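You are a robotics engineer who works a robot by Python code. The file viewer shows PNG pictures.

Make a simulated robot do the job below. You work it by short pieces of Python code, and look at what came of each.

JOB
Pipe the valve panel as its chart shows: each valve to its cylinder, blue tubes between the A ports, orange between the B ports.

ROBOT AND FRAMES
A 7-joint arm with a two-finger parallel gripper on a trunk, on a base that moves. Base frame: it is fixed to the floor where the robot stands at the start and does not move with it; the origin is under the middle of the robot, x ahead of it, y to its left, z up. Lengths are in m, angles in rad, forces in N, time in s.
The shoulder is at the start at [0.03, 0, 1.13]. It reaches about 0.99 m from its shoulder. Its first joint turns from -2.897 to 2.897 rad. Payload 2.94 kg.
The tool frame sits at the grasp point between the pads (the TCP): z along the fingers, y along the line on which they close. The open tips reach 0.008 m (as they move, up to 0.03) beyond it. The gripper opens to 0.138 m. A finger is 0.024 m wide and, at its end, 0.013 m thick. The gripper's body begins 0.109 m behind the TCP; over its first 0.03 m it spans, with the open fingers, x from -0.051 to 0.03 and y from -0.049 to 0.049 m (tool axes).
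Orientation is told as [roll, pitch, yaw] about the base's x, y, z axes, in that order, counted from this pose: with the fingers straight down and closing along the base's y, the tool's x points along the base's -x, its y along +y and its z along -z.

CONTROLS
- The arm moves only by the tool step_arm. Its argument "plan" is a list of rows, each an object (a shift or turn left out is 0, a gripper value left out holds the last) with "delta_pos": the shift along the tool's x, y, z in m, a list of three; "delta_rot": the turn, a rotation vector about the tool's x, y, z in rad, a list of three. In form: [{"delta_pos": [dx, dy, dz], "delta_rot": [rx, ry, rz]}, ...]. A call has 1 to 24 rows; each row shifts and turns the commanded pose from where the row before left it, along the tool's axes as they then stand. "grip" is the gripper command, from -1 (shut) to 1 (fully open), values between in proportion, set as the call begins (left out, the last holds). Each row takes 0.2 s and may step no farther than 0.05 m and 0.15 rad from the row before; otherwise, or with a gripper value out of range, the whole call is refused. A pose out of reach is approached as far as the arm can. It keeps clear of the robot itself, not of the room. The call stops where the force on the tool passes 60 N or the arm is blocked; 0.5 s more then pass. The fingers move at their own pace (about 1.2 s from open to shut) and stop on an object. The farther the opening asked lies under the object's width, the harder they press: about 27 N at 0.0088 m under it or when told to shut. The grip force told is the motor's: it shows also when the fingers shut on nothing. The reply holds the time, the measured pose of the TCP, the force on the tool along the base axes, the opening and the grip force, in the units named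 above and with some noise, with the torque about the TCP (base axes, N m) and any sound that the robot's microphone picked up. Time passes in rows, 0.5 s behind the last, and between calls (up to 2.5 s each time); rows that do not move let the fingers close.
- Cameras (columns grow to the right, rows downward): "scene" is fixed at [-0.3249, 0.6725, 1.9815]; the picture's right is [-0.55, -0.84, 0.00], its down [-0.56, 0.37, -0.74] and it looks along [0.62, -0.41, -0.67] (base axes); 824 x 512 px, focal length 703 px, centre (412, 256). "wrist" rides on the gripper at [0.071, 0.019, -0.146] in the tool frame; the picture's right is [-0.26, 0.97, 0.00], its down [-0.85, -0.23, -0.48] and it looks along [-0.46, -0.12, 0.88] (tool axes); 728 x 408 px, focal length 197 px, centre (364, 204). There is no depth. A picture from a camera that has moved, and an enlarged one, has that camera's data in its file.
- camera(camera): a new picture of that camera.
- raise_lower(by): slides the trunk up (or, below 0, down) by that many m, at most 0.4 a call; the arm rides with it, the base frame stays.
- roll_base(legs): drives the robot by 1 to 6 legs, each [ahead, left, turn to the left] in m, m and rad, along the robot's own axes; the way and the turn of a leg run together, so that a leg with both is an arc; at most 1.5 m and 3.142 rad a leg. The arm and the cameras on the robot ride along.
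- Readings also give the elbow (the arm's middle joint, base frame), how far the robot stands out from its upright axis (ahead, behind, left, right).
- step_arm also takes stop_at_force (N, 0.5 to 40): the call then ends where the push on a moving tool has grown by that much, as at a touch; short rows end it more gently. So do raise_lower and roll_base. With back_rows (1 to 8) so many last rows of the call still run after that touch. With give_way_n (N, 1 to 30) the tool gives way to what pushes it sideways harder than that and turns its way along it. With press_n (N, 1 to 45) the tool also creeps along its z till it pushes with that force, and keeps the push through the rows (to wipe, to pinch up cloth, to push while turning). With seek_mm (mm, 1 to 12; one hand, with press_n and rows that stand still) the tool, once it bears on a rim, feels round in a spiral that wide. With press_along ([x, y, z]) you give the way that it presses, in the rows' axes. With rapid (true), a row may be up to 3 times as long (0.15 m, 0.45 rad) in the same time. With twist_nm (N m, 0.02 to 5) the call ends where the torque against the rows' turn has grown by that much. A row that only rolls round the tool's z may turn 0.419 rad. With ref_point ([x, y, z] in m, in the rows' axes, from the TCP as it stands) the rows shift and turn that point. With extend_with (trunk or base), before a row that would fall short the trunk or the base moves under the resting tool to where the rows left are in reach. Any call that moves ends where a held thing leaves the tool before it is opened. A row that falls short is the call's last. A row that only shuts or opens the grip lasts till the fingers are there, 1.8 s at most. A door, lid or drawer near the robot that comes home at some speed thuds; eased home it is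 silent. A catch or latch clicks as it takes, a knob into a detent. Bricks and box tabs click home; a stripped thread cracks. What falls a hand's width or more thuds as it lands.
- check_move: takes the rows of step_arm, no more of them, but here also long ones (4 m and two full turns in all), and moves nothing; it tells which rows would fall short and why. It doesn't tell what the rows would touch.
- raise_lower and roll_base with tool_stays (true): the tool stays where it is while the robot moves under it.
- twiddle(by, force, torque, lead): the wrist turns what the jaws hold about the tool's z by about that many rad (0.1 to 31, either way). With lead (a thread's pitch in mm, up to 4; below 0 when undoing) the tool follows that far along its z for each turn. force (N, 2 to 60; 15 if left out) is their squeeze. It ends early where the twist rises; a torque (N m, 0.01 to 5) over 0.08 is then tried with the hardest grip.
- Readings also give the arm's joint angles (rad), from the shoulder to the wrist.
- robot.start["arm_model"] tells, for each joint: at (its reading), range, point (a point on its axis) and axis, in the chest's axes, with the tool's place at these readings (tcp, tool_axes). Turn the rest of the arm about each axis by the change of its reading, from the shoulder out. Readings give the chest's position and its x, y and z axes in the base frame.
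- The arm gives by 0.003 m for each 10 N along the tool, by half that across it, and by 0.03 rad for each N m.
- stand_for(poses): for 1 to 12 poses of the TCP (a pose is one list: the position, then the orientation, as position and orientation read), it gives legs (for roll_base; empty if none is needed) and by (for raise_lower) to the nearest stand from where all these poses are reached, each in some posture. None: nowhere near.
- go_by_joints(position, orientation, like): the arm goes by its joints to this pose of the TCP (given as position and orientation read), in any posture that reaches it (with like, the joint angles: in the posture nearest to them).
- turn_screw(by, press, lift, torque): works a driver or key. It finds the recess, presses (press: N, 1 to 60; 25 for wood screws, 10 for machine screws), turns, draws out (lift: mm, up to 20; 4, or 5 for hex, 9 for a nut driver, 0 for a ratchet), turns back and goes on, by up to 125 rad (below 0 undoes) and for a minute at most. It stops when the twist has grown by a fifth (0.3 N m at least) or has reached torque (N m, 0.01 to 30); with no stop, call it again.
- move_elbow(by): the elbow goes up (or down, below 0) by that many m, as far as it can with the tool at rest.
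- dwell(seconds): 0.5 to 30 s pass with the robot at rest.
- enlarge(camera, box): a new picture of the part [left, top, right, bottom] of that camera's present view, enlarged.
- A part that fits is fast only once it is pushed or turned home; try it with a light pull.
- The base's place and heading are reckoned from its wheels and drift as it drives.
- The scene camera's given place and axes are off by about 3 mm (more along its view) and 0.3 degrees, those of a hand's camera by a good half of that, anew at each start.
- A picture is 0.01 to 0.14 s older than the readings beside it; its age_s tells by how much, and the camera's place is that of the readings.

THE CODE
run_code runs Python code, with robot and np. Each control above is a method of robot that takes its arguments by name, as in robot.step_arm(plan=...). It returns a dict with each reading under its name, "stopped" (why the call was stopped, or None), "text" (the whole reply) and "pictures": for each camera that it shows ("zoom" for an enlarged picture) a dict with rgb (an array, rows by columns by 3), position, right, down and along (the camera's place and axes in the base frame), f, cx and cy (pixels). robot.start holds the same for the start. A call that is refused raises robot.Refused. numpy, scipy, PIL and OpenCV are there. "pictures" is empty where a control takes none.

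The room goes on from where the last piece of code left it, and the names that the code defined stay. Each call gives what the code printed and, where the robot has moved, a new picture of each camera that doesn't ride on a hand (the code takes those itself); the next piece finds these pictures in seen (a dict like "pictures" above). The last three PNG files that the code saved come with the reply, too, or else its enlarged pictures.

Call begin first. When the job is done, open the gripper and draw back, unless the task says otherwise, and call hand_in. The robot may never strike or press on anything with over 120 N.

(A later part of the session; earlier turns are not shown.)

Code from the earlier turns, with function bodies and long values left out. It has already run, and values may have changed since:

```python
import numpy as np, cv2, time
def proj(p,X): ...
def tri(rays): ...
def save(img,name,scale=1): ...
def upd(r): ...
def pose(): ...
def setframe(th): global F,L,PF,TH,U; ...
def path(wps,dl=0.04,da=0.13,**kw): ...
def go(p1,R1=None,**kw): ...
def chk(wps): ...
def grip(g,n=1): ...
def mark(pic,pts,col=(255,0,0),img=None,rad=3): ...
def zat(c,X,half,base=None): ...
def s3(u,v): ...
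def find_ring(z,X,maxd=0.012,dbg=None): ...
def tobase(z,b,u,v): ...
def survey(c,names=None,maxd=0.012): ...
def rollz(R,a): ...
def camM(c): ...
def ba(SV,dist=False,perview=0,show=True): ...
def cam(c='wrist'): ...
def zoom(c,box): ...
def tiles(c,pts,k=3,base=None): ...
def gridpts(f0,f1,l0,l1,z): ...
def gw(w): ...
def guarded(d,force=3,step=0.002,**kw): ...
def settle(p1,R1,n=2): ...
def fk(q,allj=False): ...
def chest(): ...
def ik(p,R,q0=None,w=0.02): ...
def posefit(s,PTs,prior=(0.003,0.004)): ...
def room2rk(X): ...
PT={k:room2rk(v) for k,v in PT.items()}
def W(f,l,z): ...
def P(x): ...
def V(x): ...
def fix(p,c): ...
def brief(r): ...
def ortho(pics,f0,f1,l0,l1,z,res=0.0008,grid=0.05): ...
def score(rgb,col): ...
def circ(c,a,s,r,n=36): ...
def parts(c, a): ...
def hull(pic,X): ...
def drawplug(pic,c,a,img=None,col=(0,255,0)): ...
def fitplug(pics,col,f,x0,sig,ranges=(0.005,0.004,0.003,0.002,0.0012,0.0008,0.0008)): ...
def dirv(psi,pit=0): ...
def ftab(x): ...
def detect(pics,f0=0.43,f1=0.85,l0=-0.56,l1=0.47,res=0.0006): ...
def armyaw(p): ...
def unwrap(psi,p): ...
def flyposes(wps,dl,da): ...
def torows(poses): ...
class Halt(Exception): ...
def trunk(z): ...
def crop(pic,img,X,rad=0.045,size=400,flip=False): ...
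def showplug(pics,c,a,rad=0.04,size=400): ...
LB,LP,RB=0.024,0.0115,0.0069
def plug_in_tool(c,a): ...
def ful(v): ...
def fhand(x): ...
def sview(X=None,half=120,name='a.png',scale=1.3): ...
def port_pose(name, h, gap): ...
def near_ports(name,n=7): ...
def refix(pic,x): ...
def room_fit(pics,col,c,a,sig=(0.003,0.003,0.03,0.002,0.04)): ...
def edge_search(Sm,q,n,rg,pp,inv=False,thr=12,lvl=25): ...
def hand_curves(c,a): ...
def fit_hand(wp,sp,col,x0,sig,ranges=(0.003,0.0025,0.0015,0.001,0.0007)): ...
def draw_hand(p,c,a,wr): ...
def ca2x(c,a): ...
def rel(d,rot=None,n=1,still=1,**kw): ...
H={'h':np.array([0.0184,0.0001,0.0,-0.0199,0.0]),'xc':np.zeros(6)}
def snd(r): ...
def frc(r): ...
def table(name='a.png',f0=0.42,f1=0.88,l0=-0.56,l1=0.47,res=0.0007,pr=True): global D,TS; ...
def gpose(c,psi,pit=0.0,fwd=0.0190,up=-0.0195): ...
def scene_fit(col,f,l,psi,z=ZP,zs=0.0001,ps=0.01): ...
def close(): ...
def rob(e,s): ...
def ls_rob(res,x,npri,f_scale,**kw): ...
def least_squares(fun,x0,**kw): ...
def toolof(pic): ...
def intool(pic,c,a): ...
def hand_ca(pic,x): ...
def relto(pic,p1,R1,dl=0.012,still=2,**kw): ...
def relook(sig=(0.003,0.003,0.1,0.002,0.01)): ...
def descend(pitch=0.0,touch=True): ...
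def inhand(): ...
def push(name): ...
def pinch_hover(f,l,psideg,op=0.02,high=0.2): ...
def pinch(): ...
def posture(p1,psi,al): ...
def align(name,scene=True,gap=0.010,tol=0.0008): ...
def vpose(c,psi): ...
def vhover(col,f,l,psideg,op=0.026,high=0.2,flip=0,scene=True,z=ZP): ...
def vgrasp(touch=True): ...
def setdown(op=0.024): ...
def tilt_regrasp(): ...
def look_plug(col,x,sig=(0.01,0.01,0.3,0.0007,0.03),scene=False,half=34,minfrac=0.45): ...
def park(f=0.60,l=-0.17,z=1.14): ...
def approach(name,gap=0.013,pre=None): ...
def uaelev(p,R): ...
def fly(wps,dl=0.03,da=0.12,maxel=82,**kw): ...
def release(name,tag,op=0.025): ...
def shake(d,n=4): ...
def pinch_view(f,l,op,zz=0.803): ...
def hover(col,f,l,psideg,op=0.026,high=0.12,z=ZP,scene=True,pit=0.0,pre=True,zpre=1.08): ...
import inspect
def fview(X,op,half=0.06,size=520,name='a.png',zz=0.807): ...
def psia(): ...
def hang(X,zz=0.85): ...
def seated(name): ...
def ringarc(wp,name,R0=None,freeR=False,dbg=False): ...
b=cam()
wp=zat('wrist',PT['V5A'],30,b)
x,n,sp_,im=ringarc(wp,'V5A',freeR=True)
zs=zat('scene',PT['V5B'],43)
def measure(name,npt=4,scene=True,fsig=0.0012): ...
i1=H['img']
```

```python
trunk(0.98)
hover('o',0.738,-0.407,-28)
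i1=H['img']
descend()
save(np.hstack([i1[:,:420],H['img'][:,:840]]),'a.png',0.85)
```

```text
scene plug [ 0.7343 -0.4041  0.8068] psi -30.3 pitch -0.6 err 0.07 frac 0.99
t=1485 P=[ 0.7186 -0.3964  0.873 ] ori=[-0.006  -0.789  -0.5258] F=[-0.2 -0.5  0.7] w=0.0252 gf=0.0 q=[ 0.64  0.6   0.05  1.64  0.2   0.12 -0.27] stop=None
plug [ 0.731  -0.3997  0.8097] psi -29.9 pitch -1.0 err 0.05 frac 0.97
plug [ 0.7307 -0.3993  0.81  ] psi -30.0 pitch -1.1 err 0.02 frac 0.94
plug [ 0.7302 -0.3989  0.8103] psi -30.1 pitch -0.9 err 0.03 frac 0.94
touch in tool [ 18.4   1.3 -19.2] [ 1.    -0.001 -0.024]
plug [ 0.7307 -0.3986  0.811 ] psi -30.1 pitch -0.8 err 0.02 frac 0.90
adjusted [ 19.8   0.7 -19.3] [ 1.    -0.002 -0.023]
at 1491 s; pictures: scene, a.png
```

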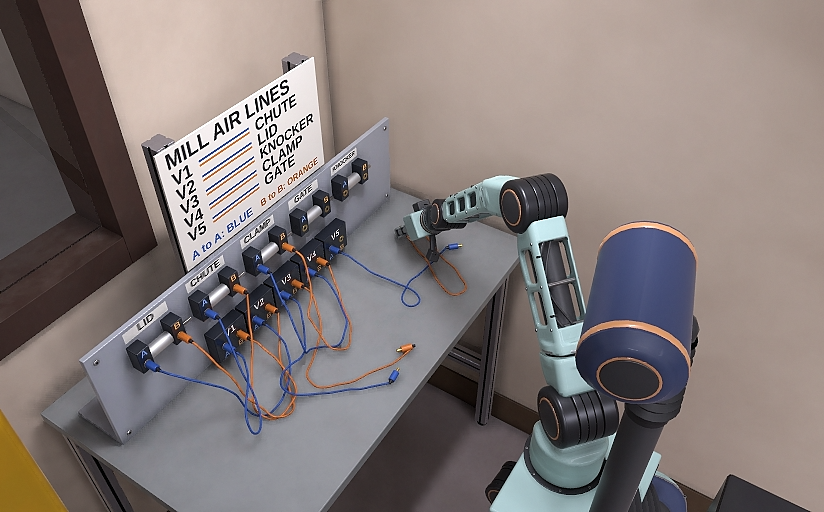

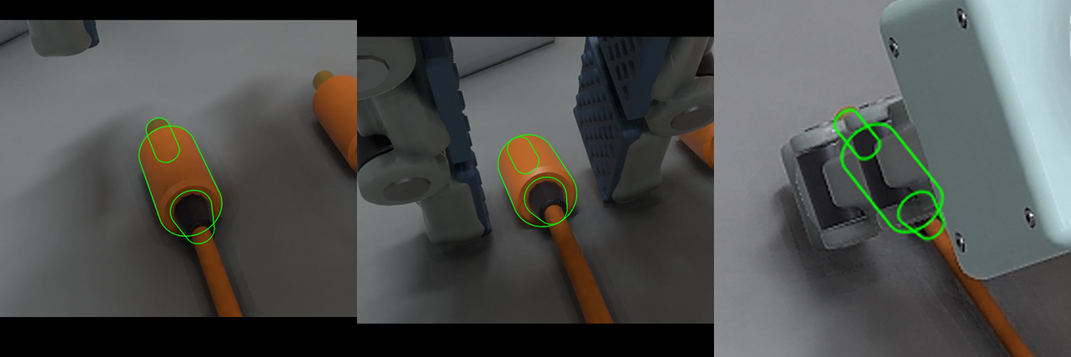

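```python
close()
r=rel(U*0.06,n=4,still=2)
im=inhand()
r=fly([(W(0.71,-0.33,0.94),np.radians(-10),0.7),(W(0.715,-0.255,0.94),0,0.72)],dl=0.012);print(brief(r))
r=upd(robot.raise_lower(by=float(0.94-chest()[0][2]),tool_stays=True))
approach('V5B');align('V5B')
save(np.hstack([im,H['img']]),'a.png',0.85)
```

```text
closed w=0.0128 gf=26.9 F=[ 0.3 -0.1  0.2]
in hand [ 20.    0.8 -19.2] [ 1.     0.001 -0.001] {'front': 23, 'rel': 28, 'pin': 0}
t=1498 P=[ 0.7164 -0.2538  0.9415] ori=[ 0.002  -0.715  -0.0048] F=[-0.3  1.7  0. ] w=0.0128 gf=26.5 q=[ 0.98  0.45  0.57  1.71  0.25  0.43 -0.73] stop=None
t=1503 P=[ 0.7582 -0.2516  0.8764] ori=[-0.006  -0.789   0.0092] F=[-0.1 -0.3 -1.1] w=0.0128 gf=26.9 q=[ 0.94  0.58  0.59  1.66  0.25  0.29 -0.77] stop=None
V5B arc 27 104 camoff [ 0.1 -0.7  0.7] {'front': 23, 'rel': 30, 'pin': 32} tip-port mm [-10.8  -1.6  -1.1] yaw/pitch 0.011 0.014 in hand [ 22.6   0.5 -20.1]
V5B arc 29 112 camoff [ 0.1 -0.2 -0.2] {'front': 23, 'rel': 30, 'pin': 32} tip-port mm [-9.4  0.6  0.3] yaw/pitch 0.006 0.013 in hand [ 22.7   0.4 -20.2]
at 1504 s; pictures: scene, a.png
```

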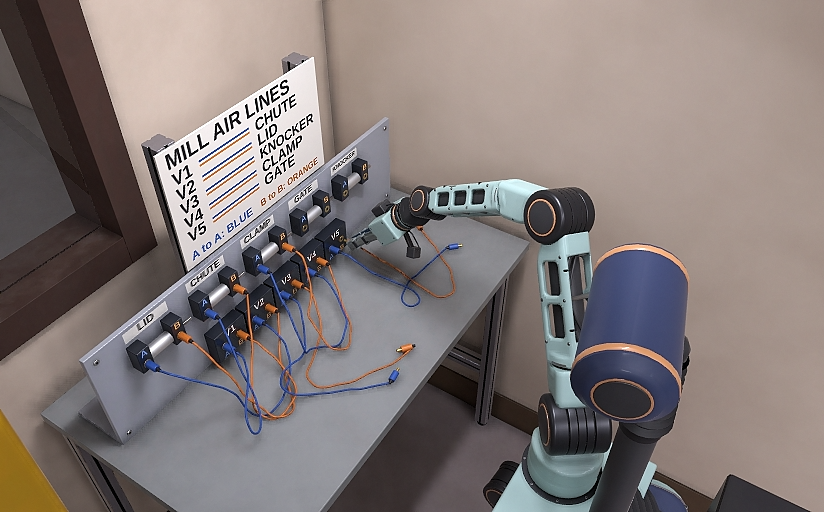

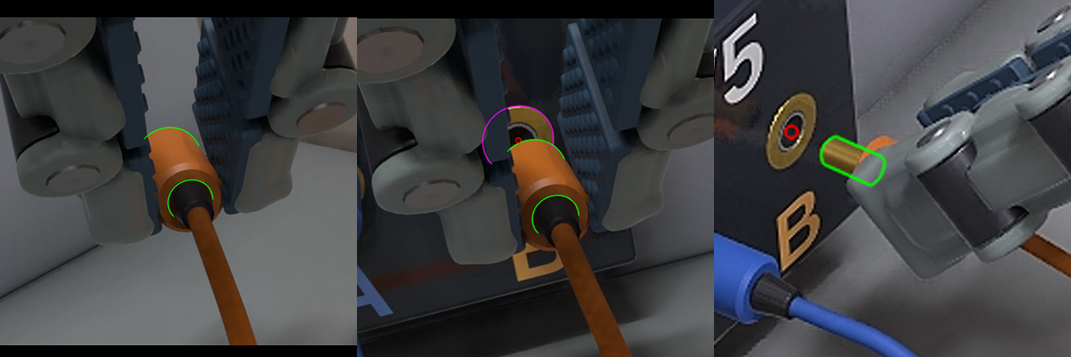

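```python
rel(PF@np.array([0,-0.0004,0.0]),still=1)
push('V5B');save(seated('V5B'),'b.png',0.6)
release('V5B','O5');park();table(l0=-0.56,l1=0.20)
```

```text
766:[0, 0, 0] 767:[0, 0, 0] 770:[-3, 0, -1] 770:[-5, 0, 0] 770:[-9, 1, 1] 774:[-4, 0, 0] 775:[-7, -1, 1] 776:[-11, 0, 1] 780:[-9, 0, 0]* 780:[-11, -1, 0] 780:[-15, 0, 2] snap True cmd depth 18
pull 780:[-1, -2, 1] 780:[1, -2, 0] 780:[5, -3, 0] w 0.0128
released [-0.1  0.3 -0.4]
posture t=1526 P=[ 0.5996 -0.1686  1.1409] ori=[-0.006  -0.352   0.0012] F=[ 0.9 -0.1 -0.1] w=0.0253 gf=0.1 q=[ 0.46  0.14  0.07  1.23  0.12  1.44 -0.4 ] stop=None
b 0.598 -0.423 -134; b 0.500 -0.006 -83; o 0.844 0.081 -6; o 0.844 -0.014 -21; o 0.844 -0.108 -20; o 0.843 -0.202 -18; o 0.844 -0.296 -22; o 0.717 -0.446 -28; o 0.518 -0.082 52
at 1526 s; pictures: scene, b.png, a.png
```

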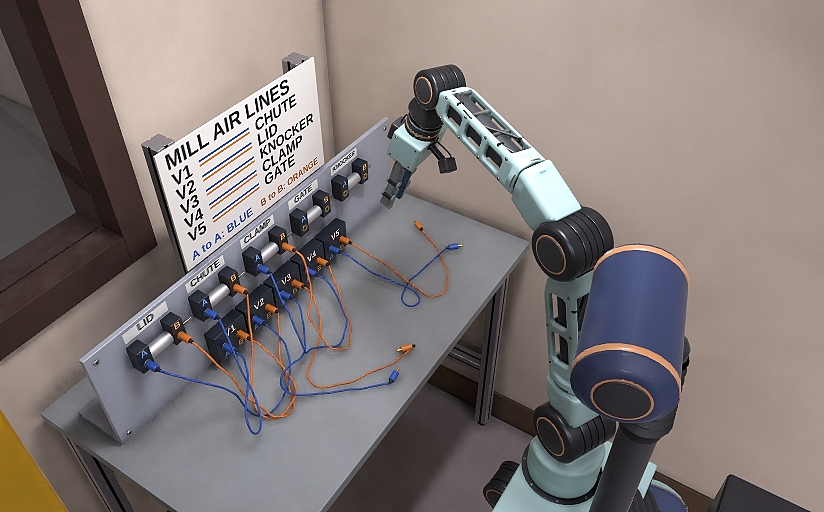

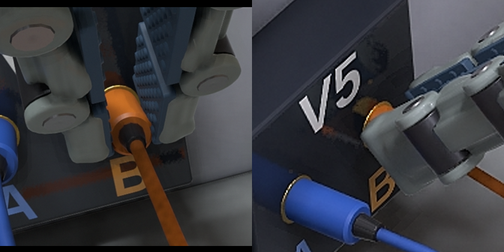

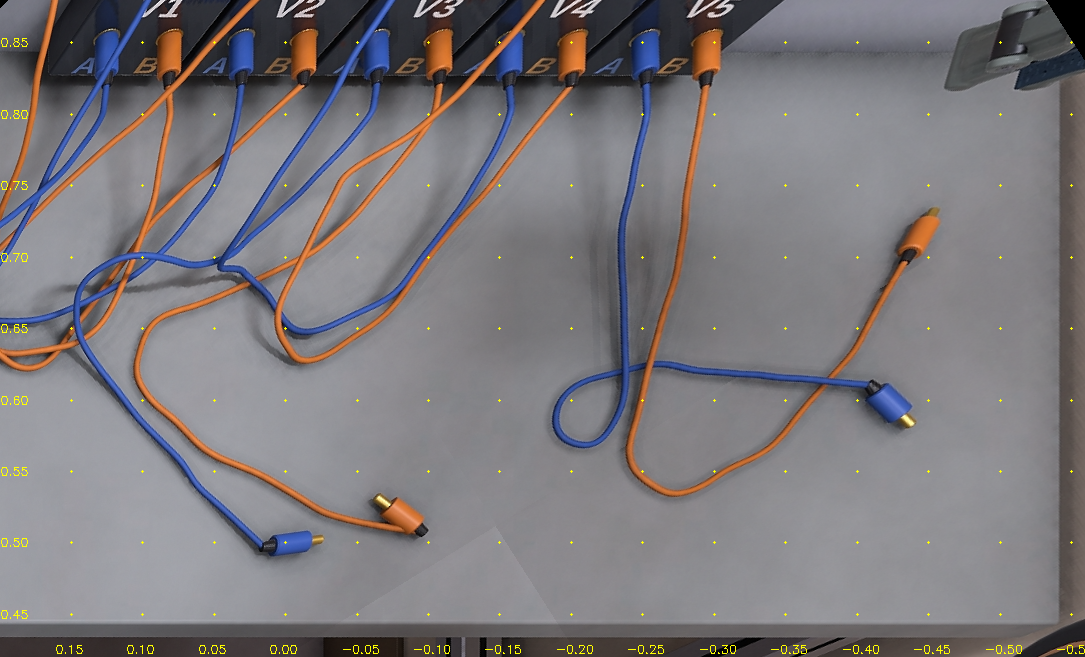

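```python
trunk(0.98)
hover('o',0.717,-0.446,-29)
i1=H['img']
descend()
save(np.hstack([i1[:,:420],H['img'][:,:840]]),'a.png',0.85)
```

```text
scene plug [ 0.7132 -0.443   0.8068] psi -30.4 pitch -0.5 err 0.06 frac 1.00
t=1531 P=[ 0.699  -0.4319  0.8732] ori=[ 0.002  -0.78   -0.5268] F=[ 0.1  0.2 -0.3] w=0.0253 gf=0.1 q=[ 0.78  0.62  0.14  1.61  0.29  0.15 -0.44] stop=None
plug [ 0.7113 -0.4387  0.8097] psi -29.9 pitch -1.0 err 0.04 frac 0.98
plug [ 0.7088 -0.4377  0.8099] psi -30.0 pitch -0.9 err 0.02 frac 0.96
plug [ 0.7088 -0.4391  0.8107] psi -30.0 pitch -0.9 err 0.01 frac 0.92
touch in tool [ 18.8  -0.5 -19.3] [ 1.     0.001 -0.017]
at 1536 s; pictures: scene, a.png
```

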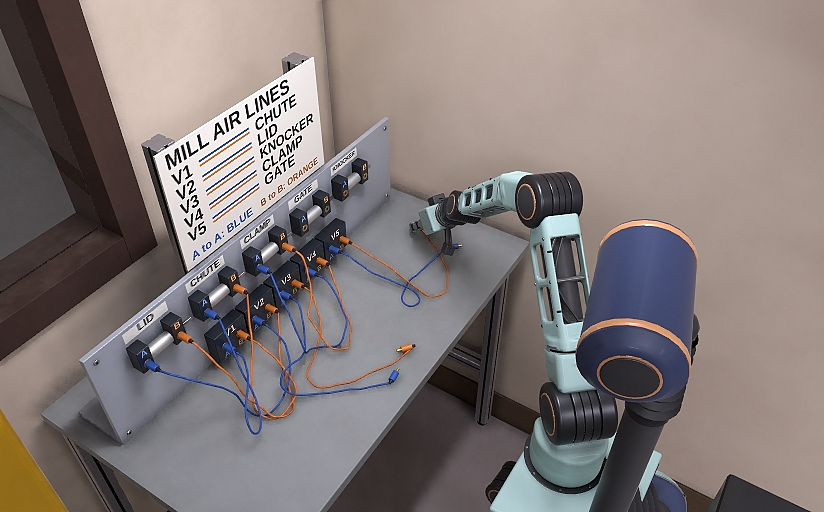

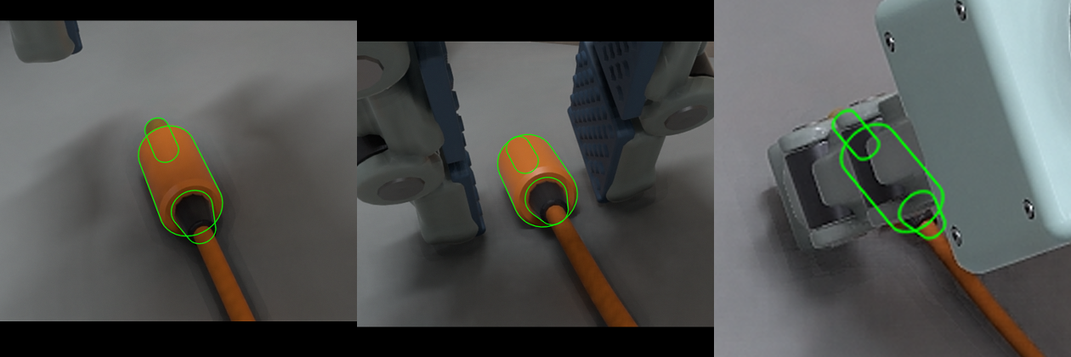

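```python
close()
r=rel(U*0.06,n=4,still=2)
im=inhand()
r=fly([(W(0.69,-0.38,1.02),np.radians(-20),0.65),(W(0.71,-0.28,1.12),np.radians(-5),0.6),(W(0.71,-0.21,1.09),0,0.65)],dl=0.015);print(brief(r))
approach('GATEB');align('GATEB')
save(np.hstack([im,H['img']]),'a.png',0.85)
```

```text
closed w=0.0130 gf=26.9 F=[ 0.1 -0.3 -0.3]
in hand [ 19.    0.8 -19.4] [1.    0.012 0.015] {'front': 22, 'rel': 27, 'pin': 0}
t=1545 P=[ 0.7073 -0.2099  1.0898] ori=[-0.003  -0.654   0.0032] F=[-1.2  0.1  0.2] w=0.0130 gf=26.7 q=[ 0.66  0.25  0.26  1.46  0.26  0.85 -0.55] stop=None
t=1549 P=[ 0.7593 -0.2089  0.9973] ori=[ 0.006  -0.782  -0.0038] F=[-0.5  0.4 -0.6] w=0.0130 gf=26.9 q=[ 0.68  0.38  0.32  1.62  0.42  0.46 -0.74] stop=None
GATEB arc 31 120 camoff [ 0.1 -0.7 -0.9] {'front': 23, 'rel': 30, 'pin': 30} tip-port mm [-11.    1.2   0.4] yaw/pitch 0.010 0.018 in hand [ 20.6   0.6 -19.9]
GATEB arc 28 108 camoff [ 0.1 -0.  -0.6] {'front': 23, 'rel': 30, 'pin': 30} tip-port mm [-9.9 -0.2 -0.6] yaw/pitch 0.008 0.016 in hand [ 20.8   0.6 -20. ]
at 1550 s; pictures: scene, a.png
```

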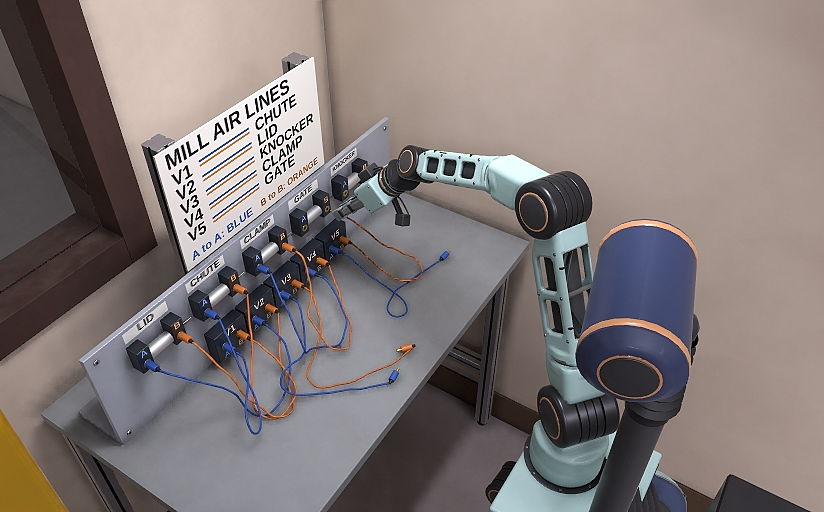

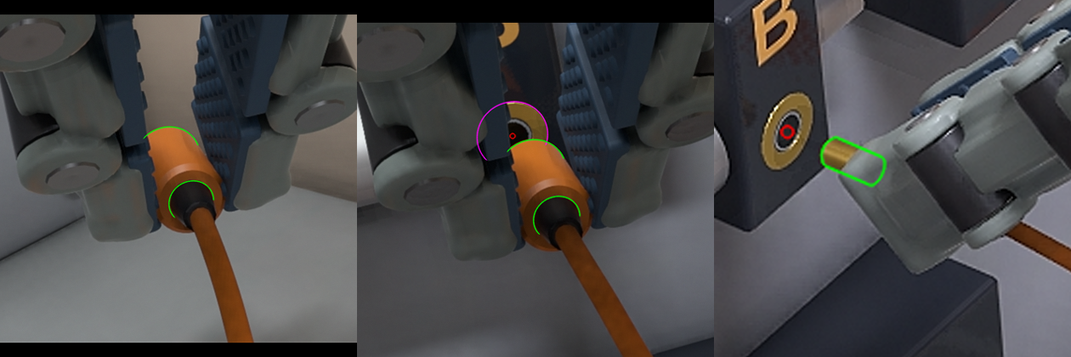

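```python
rel(PF@np.array([0,0.0001,0.0008]),still=1)
push('GATEB');save(seated('GATEB'),'b.png',0.6)
release('GATEB','O5');park();table(l0=-0.56,l1=0.20)
```

```text
768:[0, 0, 0] 772:[0, 0, -1] 771:[-2, 2, -1] 774:[-3, 2, 0] 776:[-4, 2, 0] 776:[-7, 2, 0] 777:[-9, 2, 1] 778:[-12, 2, 1] 782:[-9, 1, 1]* 782:[-13, 2, 0] 783:[-16, 1, 0] snap True cmd depth 18
pull 783:[-1, -2, -1] 783:[4, -2, -2] w 0.013
released [-0.3 -0.6  0.2]
posture t=1569 P=[ 0.6011 -0.1697  1.1398] ori=[ 0.001  -0.352  -0.0038] F=[-0.2 -0.7  0.7] w=0.0250 gf=0.0 q=[ 0.48  0.12  0.08  1.37  0.13  1.33 -0.42] stop=None
b 0.600 -0.384 -94; b 0.500 -0.006 -83; o 0.844 0.081 -6; o 0.844 -0.014 -18; o 0.844 -0.108 -25; o 0.843 -0.202 -17; o 0.844 -0.296 -21; o 0.518 -0.082 52
at 1569 s; pictures: scene, b.png, a.png
```

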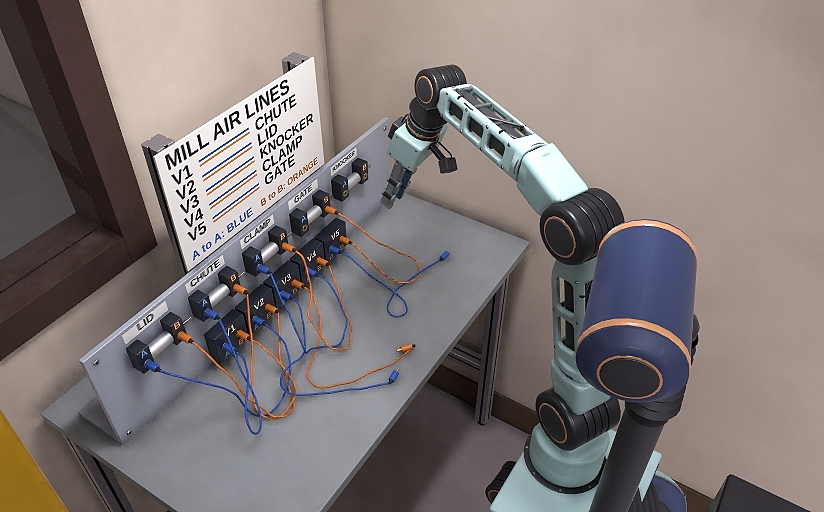

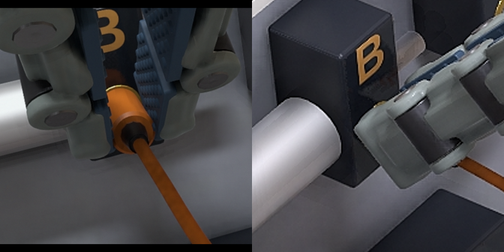

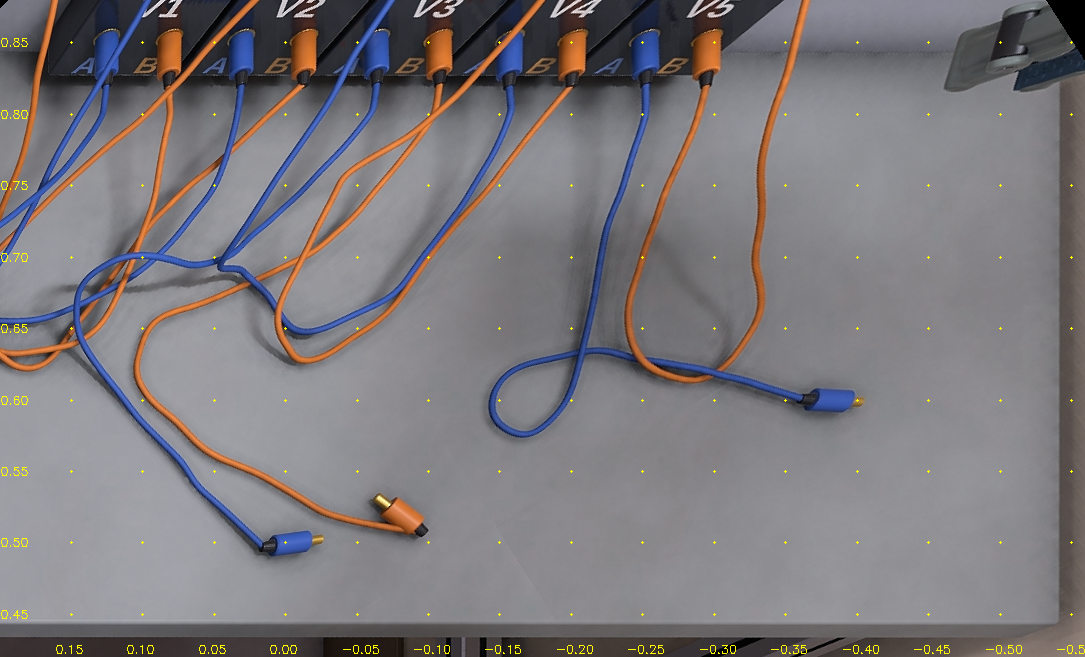

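```python
trunk(1.04)
hover('b',0.600,-0.384,-94)
i1=H['img']
descend()
save(np.hstack([i1[:,:420],H['img'][:,:840]]),'a.png',0.85)
```

```text
scene plug [ 0.5998 -0.3802  0.8068] psi -92.5 pitch -0.7 err 0.10 frac 0.96
t=1576 P=[ 0.5991 -0.3624  0.8725] ori=[-0.002  -0.784  -1.6118] F=[-0.4 -0.2 -0.2] w=0.0250 gf=0.1 q=[-0.09  0.77 -0.59  1.71 -0.64  0.62  1.8 ] stop=None
plug [ 0.5983 -0.378   0.8072] psi -93.3 pitch -0.8 err 0.04 frac 0.92
plug [ 0.5969 -0.3784  0.8091] psi -93.5 pitch -0.5 err 0.11 frac 0.62
plug [ 0.5984 -0.3782  0.809 ] psi -93.9 pitch -0.4 err 0.02 frac 0.71
touch in tool [ 22.2  -1.3 -20.7] [ 1.    -0.009 -0.008]
plug [ 0.5996 -0.3784  0.8087] psi -93.7 pitch -0.4 err 0.01 frac 0.71
adjusted [ 18.7  -1.4 -20.6] [ 1.    -0.007 -0.006]
at 1582 s; pictures: scene, a.png
```

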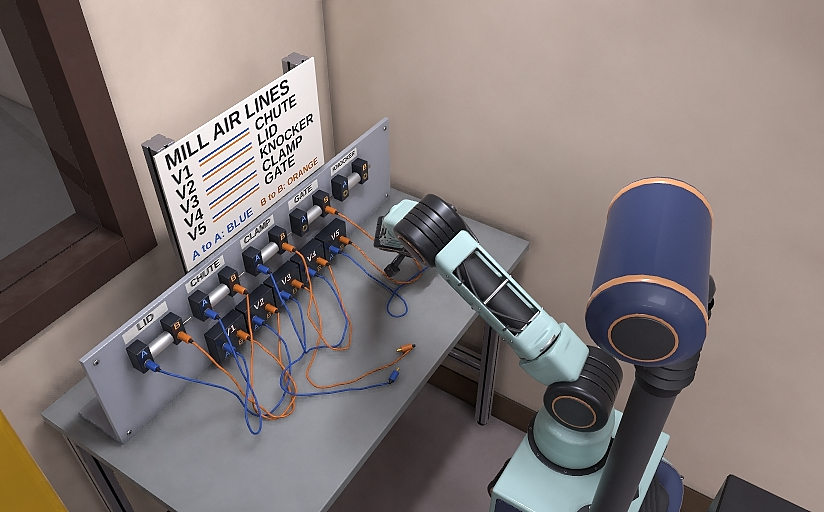

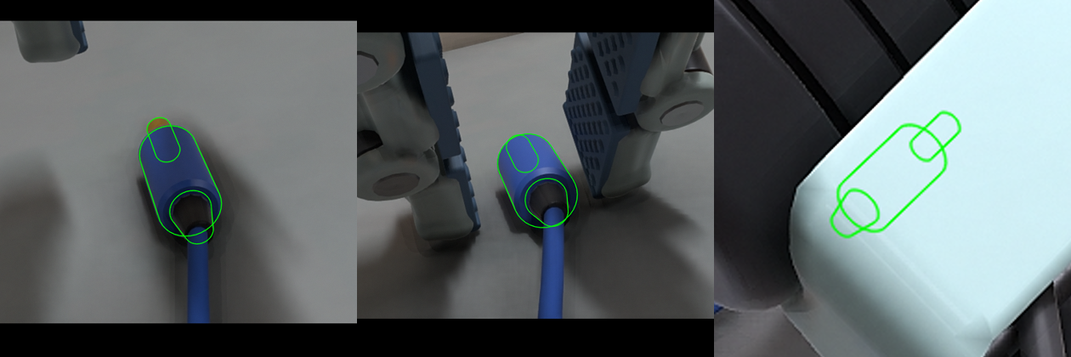

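```python
a=ftab(H['x'])[1];rel(U*0.001,still=0);rel(-a*0.002,still=0);rel(-U*0.001,still=2)
ct,at=relook();print(np.round(ct*1e3,1))
close()
r=rel(U*0.02,n=2,still=2)
im=inhand();save(im,'b.png',0.6)
r=fly([(W(0.52,-0.37,0.86),np.radians(-100),0.7),(W(0.53,-0.33,0.95),np.radians(-90),0.5),(W(0.58,-0.27,1.08),np.radians(-55),0.25),(W(0.62,-0.18,1.15),np.radians(-20),0.25)],dl=0.012);print(brief(r))
z=sview(W(0.64,-0.22,0.9),110,'a.png',1.1)
```

```text
plug [ 0.5985 -0.3781  0.8095] psi -93.7 pitch -0.3 err 0.01 frac 0.73
[ 20.6  -1.  -20.6]
closed w=0.0134 gf=27.2 F=[-0.3  0.2 -0.1]
in hand [ 20.5   0.2 -21. ] [1.    0.01  0.019] {'front': 17, 'rel': 24, 'pin': 0}
t=1596 P=[ 0.6201 -0.1792  1.151 ] ori=[ 0.001  -0.252  -0.3568] F=[ 0.3  0.5 -0.1] w=0.0134 gf=27.2 q=[ 0.26  0.22 -0.1   1.35  0.02  1.31 -0.  ] stop=None
at 1596 s; pictures: scene, b.png, a.png
```

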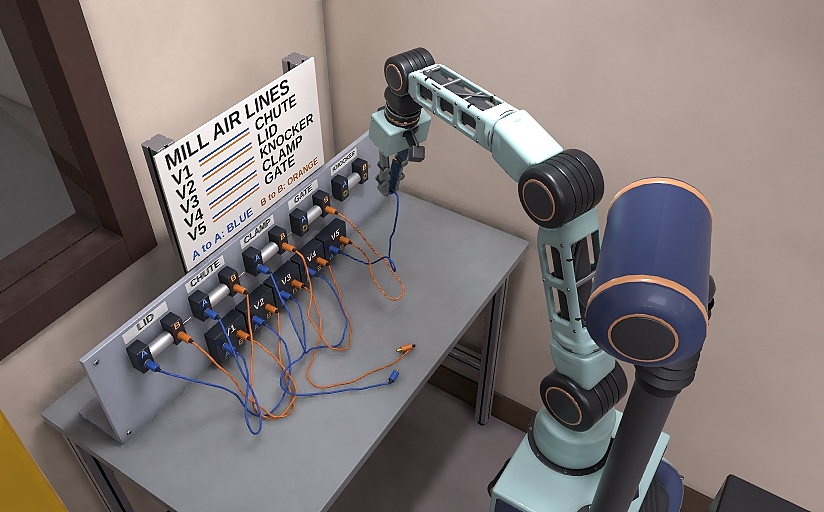

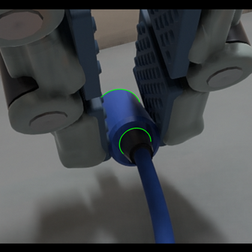

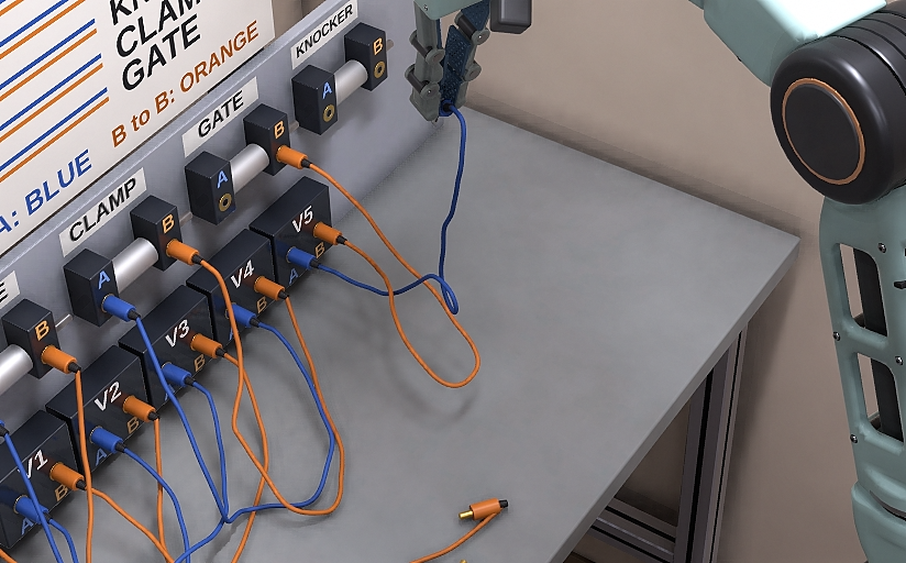

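```python
b=cam();zw=zat('wrist',W(0.63,-0.2,0.88),90,b);zs=zat('scene',W(0.64,-0.21,0.88),50)
save(np.hstack([zw['rgb'][::-1,::-1],zs['rgb'][50:458]]),'a.png')
```

```text
at 1596 s; pictures: a.png
```

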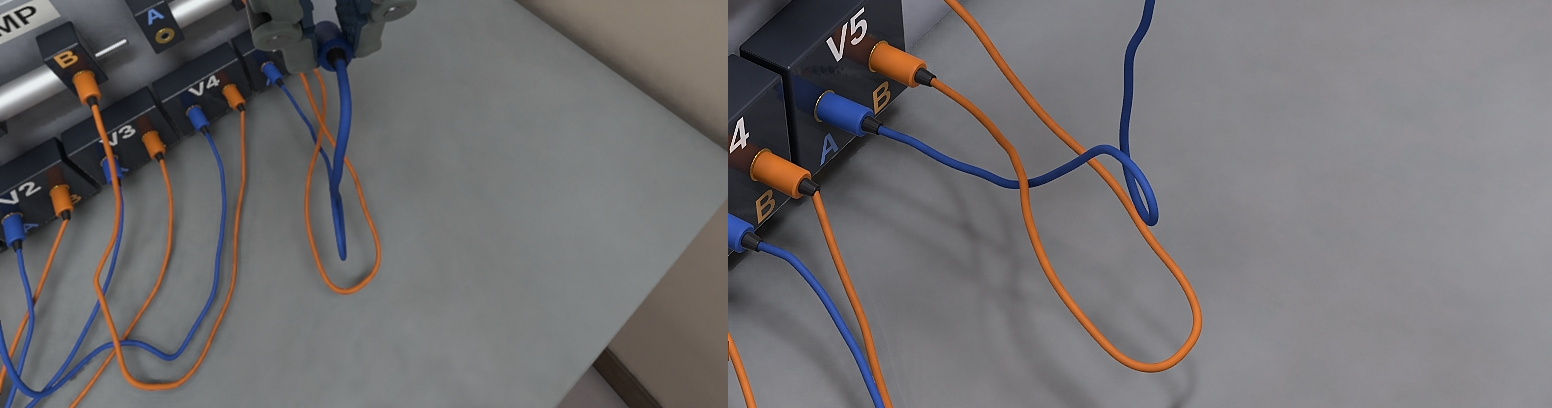

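```python
r=fly([(W(0.66,-0.12,1.10),np.radians(0),0.45),(W(0.70,-0.127,1.08),0,0.6)],dl=0.012);print(brief(r))
r=upd(robot.raise_lower(by=float(0.99-chest()[0][2]),tool_stays=True))
H['h'][0]=0.019;H['h'][3]=-0.0203
approach('GATEA');align('GATEA')
save(H['img'],'a.png',0.85);z=sview(W(0.66,-0.18,0.88),80,'b.png',1.0)
```

```text
t=1599 P=[ 0.6984 -0.1289  1.0793] ori=[ 0.003  -0.599   0.0002] F=[-1.   0.   0.2] w=0.0134 gf=27.3 q=[ 0.3   0.2   0.    1.7   0.27  0.68 -0.46] stop=None
t=1604 P=[ 0.7585 -0.1301  0.9959] ori=[-0.007  -0.784   0.0022] F=[-1.3  0.3 -0.2] w=0.0134 gf=27.4 q=[ 0.37  0.3   0.12  1.76  0.47  0.35 -0.66] stop=None
GATEA arc 31 120 camoff [ 0.1 -0.6 -0.4] {'front': 24, 'rel': 30, 'pin': 19} tip-port mm [-16.   -0.4  -1.4] yaw/pitch -0.006 0.014 in hand [ 17.    0.5 -19.7]
GATEA arc 29 112 camoff [ 0.   0.1 -0.5] {'front': 23, 'rel': 30, 'pin': 18} tip-port mm [-10.2   0.4   0.6] yaw/pitch -0.004 0.017 in hand [ 16.6   0.6 -19.5]
at 1605 s; pictures: scene, a.png, b.png
```

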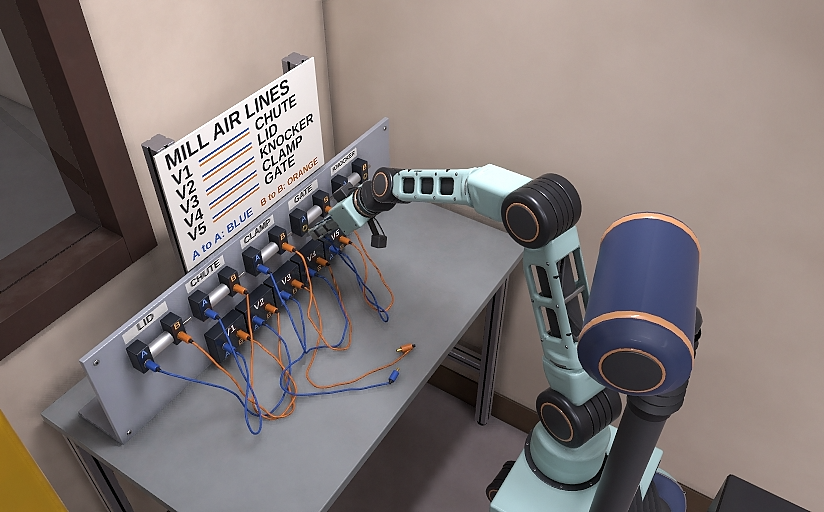

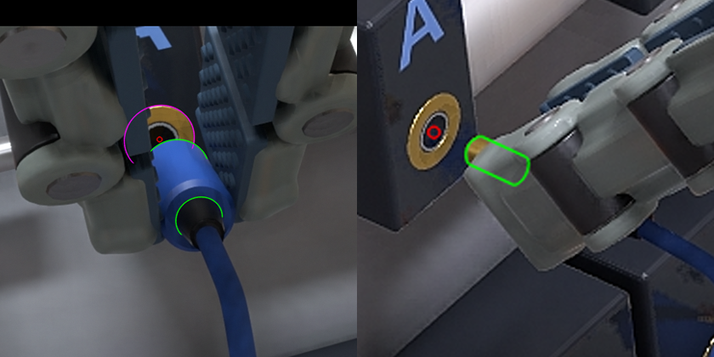

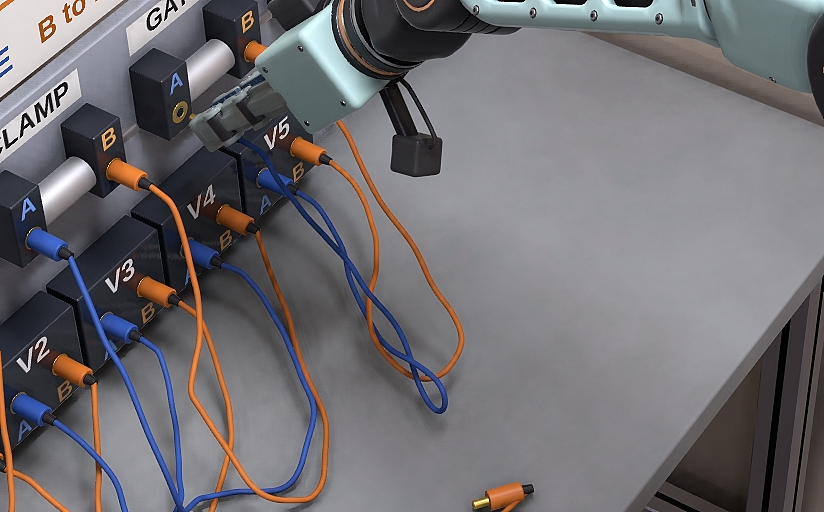

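```python
rel(PF@np.array([0,-0.0003,-0.0002]),still=1)
push('GATEA');save(seated('GATEA'),'b.png',0.6)
release('GATEA','B5');park();table(l0=-0.56,l1=0.25)
```

```text
771:[0, 0, 0] 773:[0, 0, 0] 775:[-1, 0, 0] 776:[-3, 1, -1] 779:[-3, 1, -2] 780:[-6, 2, -2] 780:[-8, 2, -2] 782:[-11, 2, -1] 784:[-9, 1, 0]* 785:[-10, 0, 0] 785:[-15, 1, 1] snap True cmd depth 18
pull 785:[-2, 0, 1] 785:[0, 0, 0] 786:[3, 0, -1] 786:[6, 0, -1] w 0.0134
released [ 0.5  0.1 -0.2]
posture t=1626 P=[ 0.5998 -0.1707  1.1404] ori=[ 0.     -0.351   0.0042] F=[ 1.1 -0.5  0.4] w=0.0252 gf=0.1 q=[ 0.35  0.12 -0.07  1.4   0.16  1.3  -0.44] stop=None
b 0.500 -0.006 -83; o 0.844 0.081 -5; o 0.844 -0.013 -21; o 0.844 -0.108 -20; o 0.844 -0.296 -22; o 0.843 -0.202 -17; o 0.518 -0.082 52
at 1626 s; pictures: scene, b.png, a.png
```

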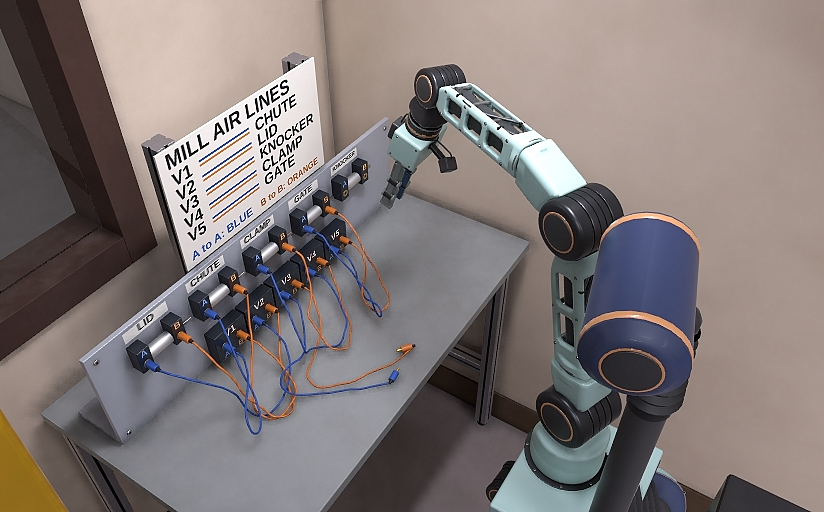

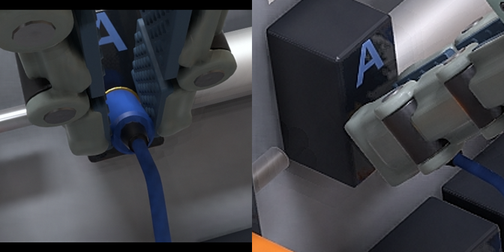

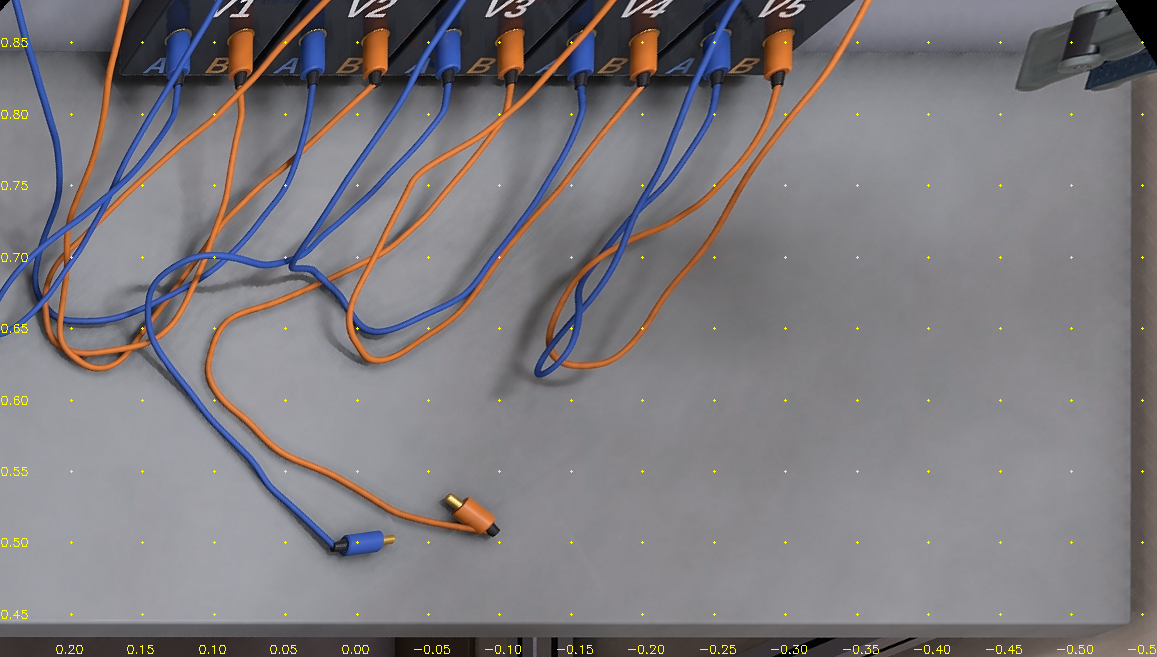

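```python
trunk(1.07)
r=fly([(W(0.57,-0.06,1.05),0,0.0),(W(0.548,-0.038,0.87),0,0.0)],grip=-1);r=upd(robot.dwell(seconds=0.5));print(brief(r))
fview(W(0.53,-0.06,0.807),0.0,name='b.png',size=420)
rel(-U*0.033,n=4,still=0,stop_at_force=4)
r=guarded(-U*0.012,2.5,0.001);print('touch' if r['stopped'] else 'no touch',P(r['position']))
if r['stopped'] and r['position'][2]<0.8325:
    rel(U*0.002,still=0)
    r=rel(PF@np.array([-0.003,-0.045,0]),n=9,still=0,stop_at_force=4)
    r=rel(PF@np.array([-0.012,-0.04,0]),n=8,still=1,stop_at_force=4);print(brief(r))
r=rel(U*0.06,n=3,still=2)
z=sview(W(0.53,-0.09,0.81),45,'a.png',0.9)
```

```text
t=1632 P=[ 0.5492 -0.0395  0.8721] ori=[-0.002  -0.003  -0.0048] F=[ 0.1  0.3 -0.1] w=0.0002 gf=20.6 q=[ 0.16  0.41  0.09  2.02 -0.05  0.72 -0.04] stop=None
no touch [ 0.5505 -0.0403  0.8258]
at 1637 s; pictures: scene, b.png, a.png
```

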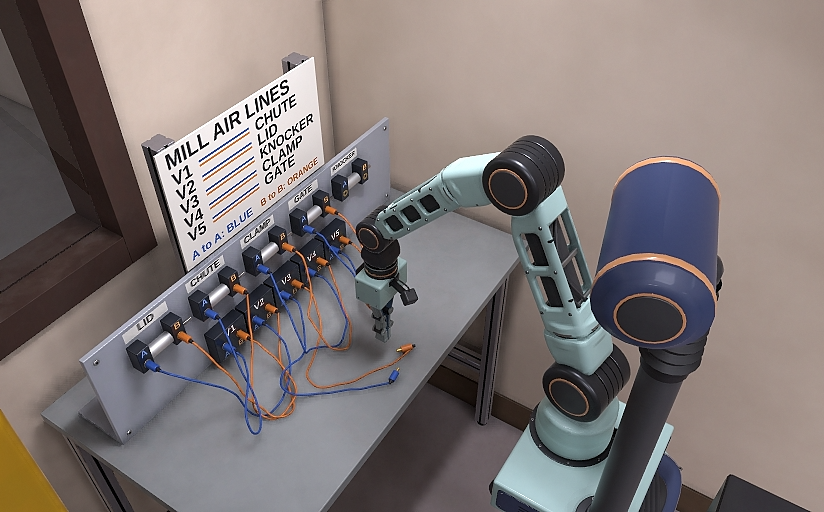

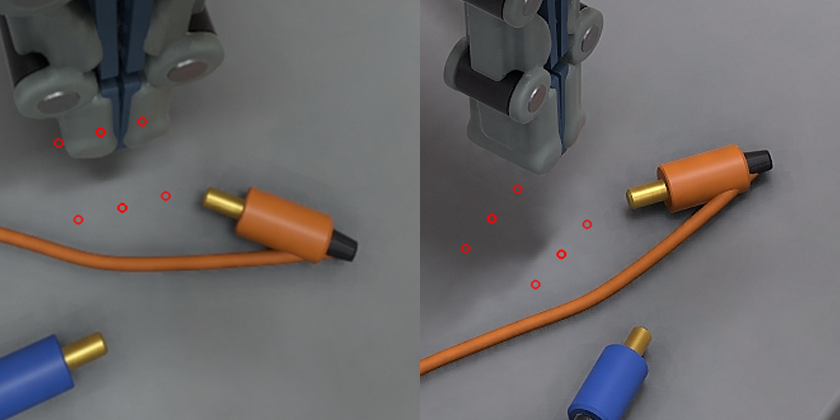

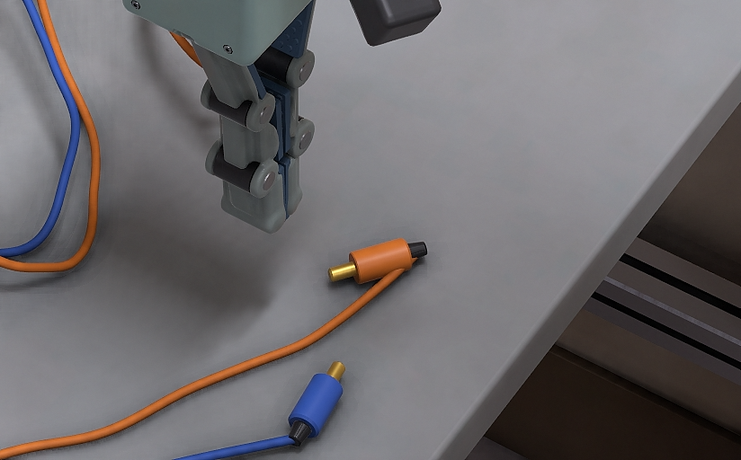

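```python
r=fly([(W(0.539,-0.038,0.85),0,0.0)],dl=0.01)
p,_=pose();r=rel(-U*(p[2]-0.8295),n=5,still=1,stop_at_force=3);print(brief(r))
r=rel(PF@np.array([0.005,-0.045,0]),n=9,still=0,stop_at_force=4)
r=rel(PF@np.array([-0.010,-0.042,0]),n=8,still=1,stop_at_force=4);print(brief(r))
r=rel(U*0.06+PF@np.array([0.01,0.01,0]),n=3,still=2)
z=sview(W(0.53,-0.09,0.81),45,'a.png',0.9)
```

```text
t=1640 P=[ 0.5418 -0.0372  0.8294] ori=[ 0.001  -0.001   0.0042] F=[ 0.4 -0.4 -0.5] w=0.0002 gf=21.2 q=[ 0.15  0.48  0.08  2.06 -0.06  0.6  -0.04] stop=None
t=1644 P=[ 0.5346 -0.1234  0.8287] ori=[ 0.003  -0.001   0.0042] F=[-0.5 -0.7  0.1] w=0.0002 gf=21.1 q=[ 0.34  0.5   0.07  2.02 -0.05  0.62 -0.25] stop=None
at 1645 s; pictures: scene, a.png
```

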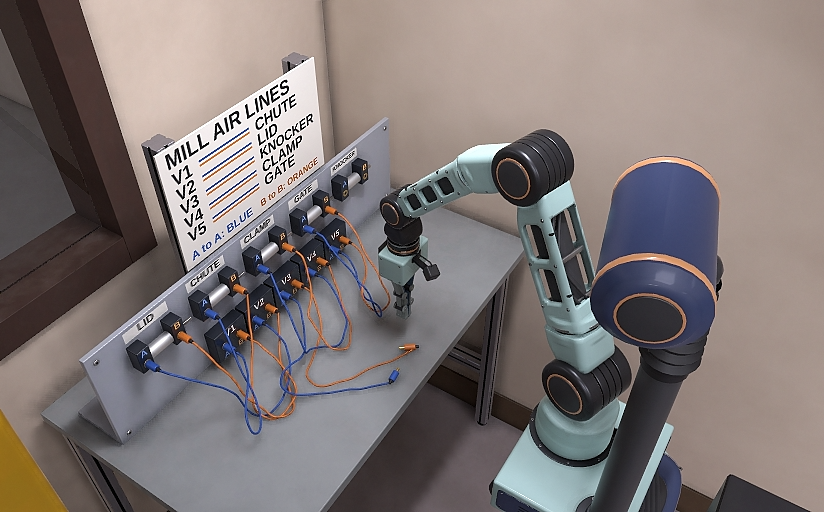

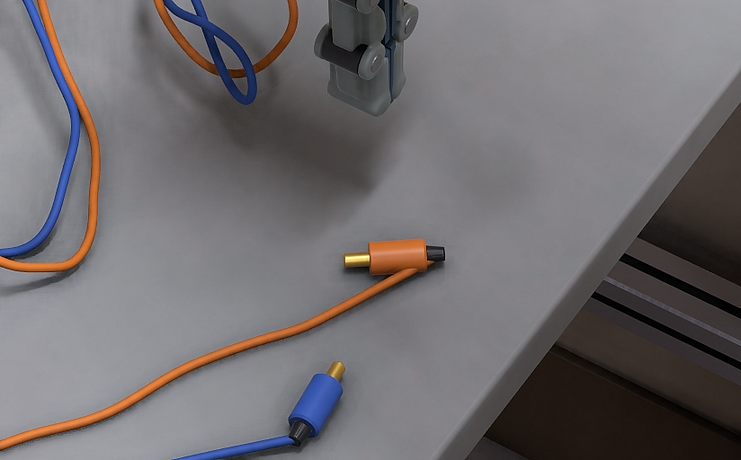

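```python
fly([(W(0.57,-0.14,1.0),0,0.05),(W(0.60,-0.25,1.15),0,0.2)],grip=gw(0.018))
table(l0=-0.25,l1=0.17,f0=0.44,f1=0.75,res=0.0005)
```

```text
b 0.500 -0.006 -83; o 0.513 -0.087 37
at 1648 s; pictures: scene, a.png
```

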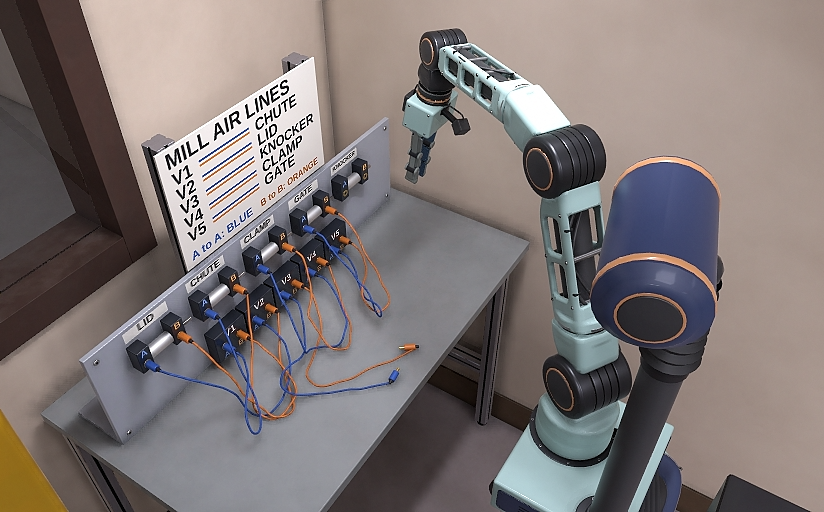

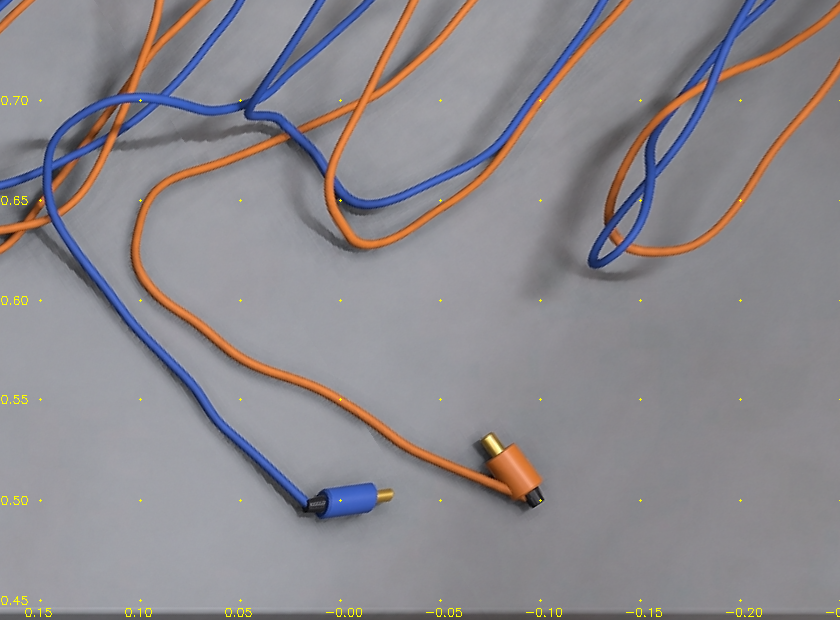

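```python
pinch_hover(0.541,-0.014,56,op=0.018,high=0.16)
save(H['img'],'b.png',0.7)
pinch()
p,_=pose()
r=fly([(p+U*0.05,None,0.0),(W(0.55,-0.04,0.96),np.radians(70),0.0),(W(0.55,-0.14,0.96),np.radians(80),0.0)],dl=0.01);r=upd(robot.dwell(seconds=1.5));print(brief(r))
z=sview(W(0.57,-0.13,0.86),80,'a.png',1.0)
```

```text
t=1652 P=[ 0.5413 -0.0145  0.8718] ori=[-0.004   0.006   0.9772] F=[-0.6  0.4  0.1] w=0.0180 gf=0.0 q=[ 0.27  0.41  0.28  2.04 -0.18  0.71 -0.85] stop=None
touch [ 0.5433 -0.0164  0.8301]
w 0.0013 26.3 [-0.2  0.4  0.5]
t=1664 P=[ 0.5494 -0.1411  0.9608] ori=[-0.004   0.004   1.3992] F=[-0.1 -0.4 -0.2] w=0.0004 gf=26.9 q=[ 0.57  0.33  0.32  1.86 -0.13  0.97 -1.61] stop=None
at 1664 s; pictures: scene, b.png, a.png
```

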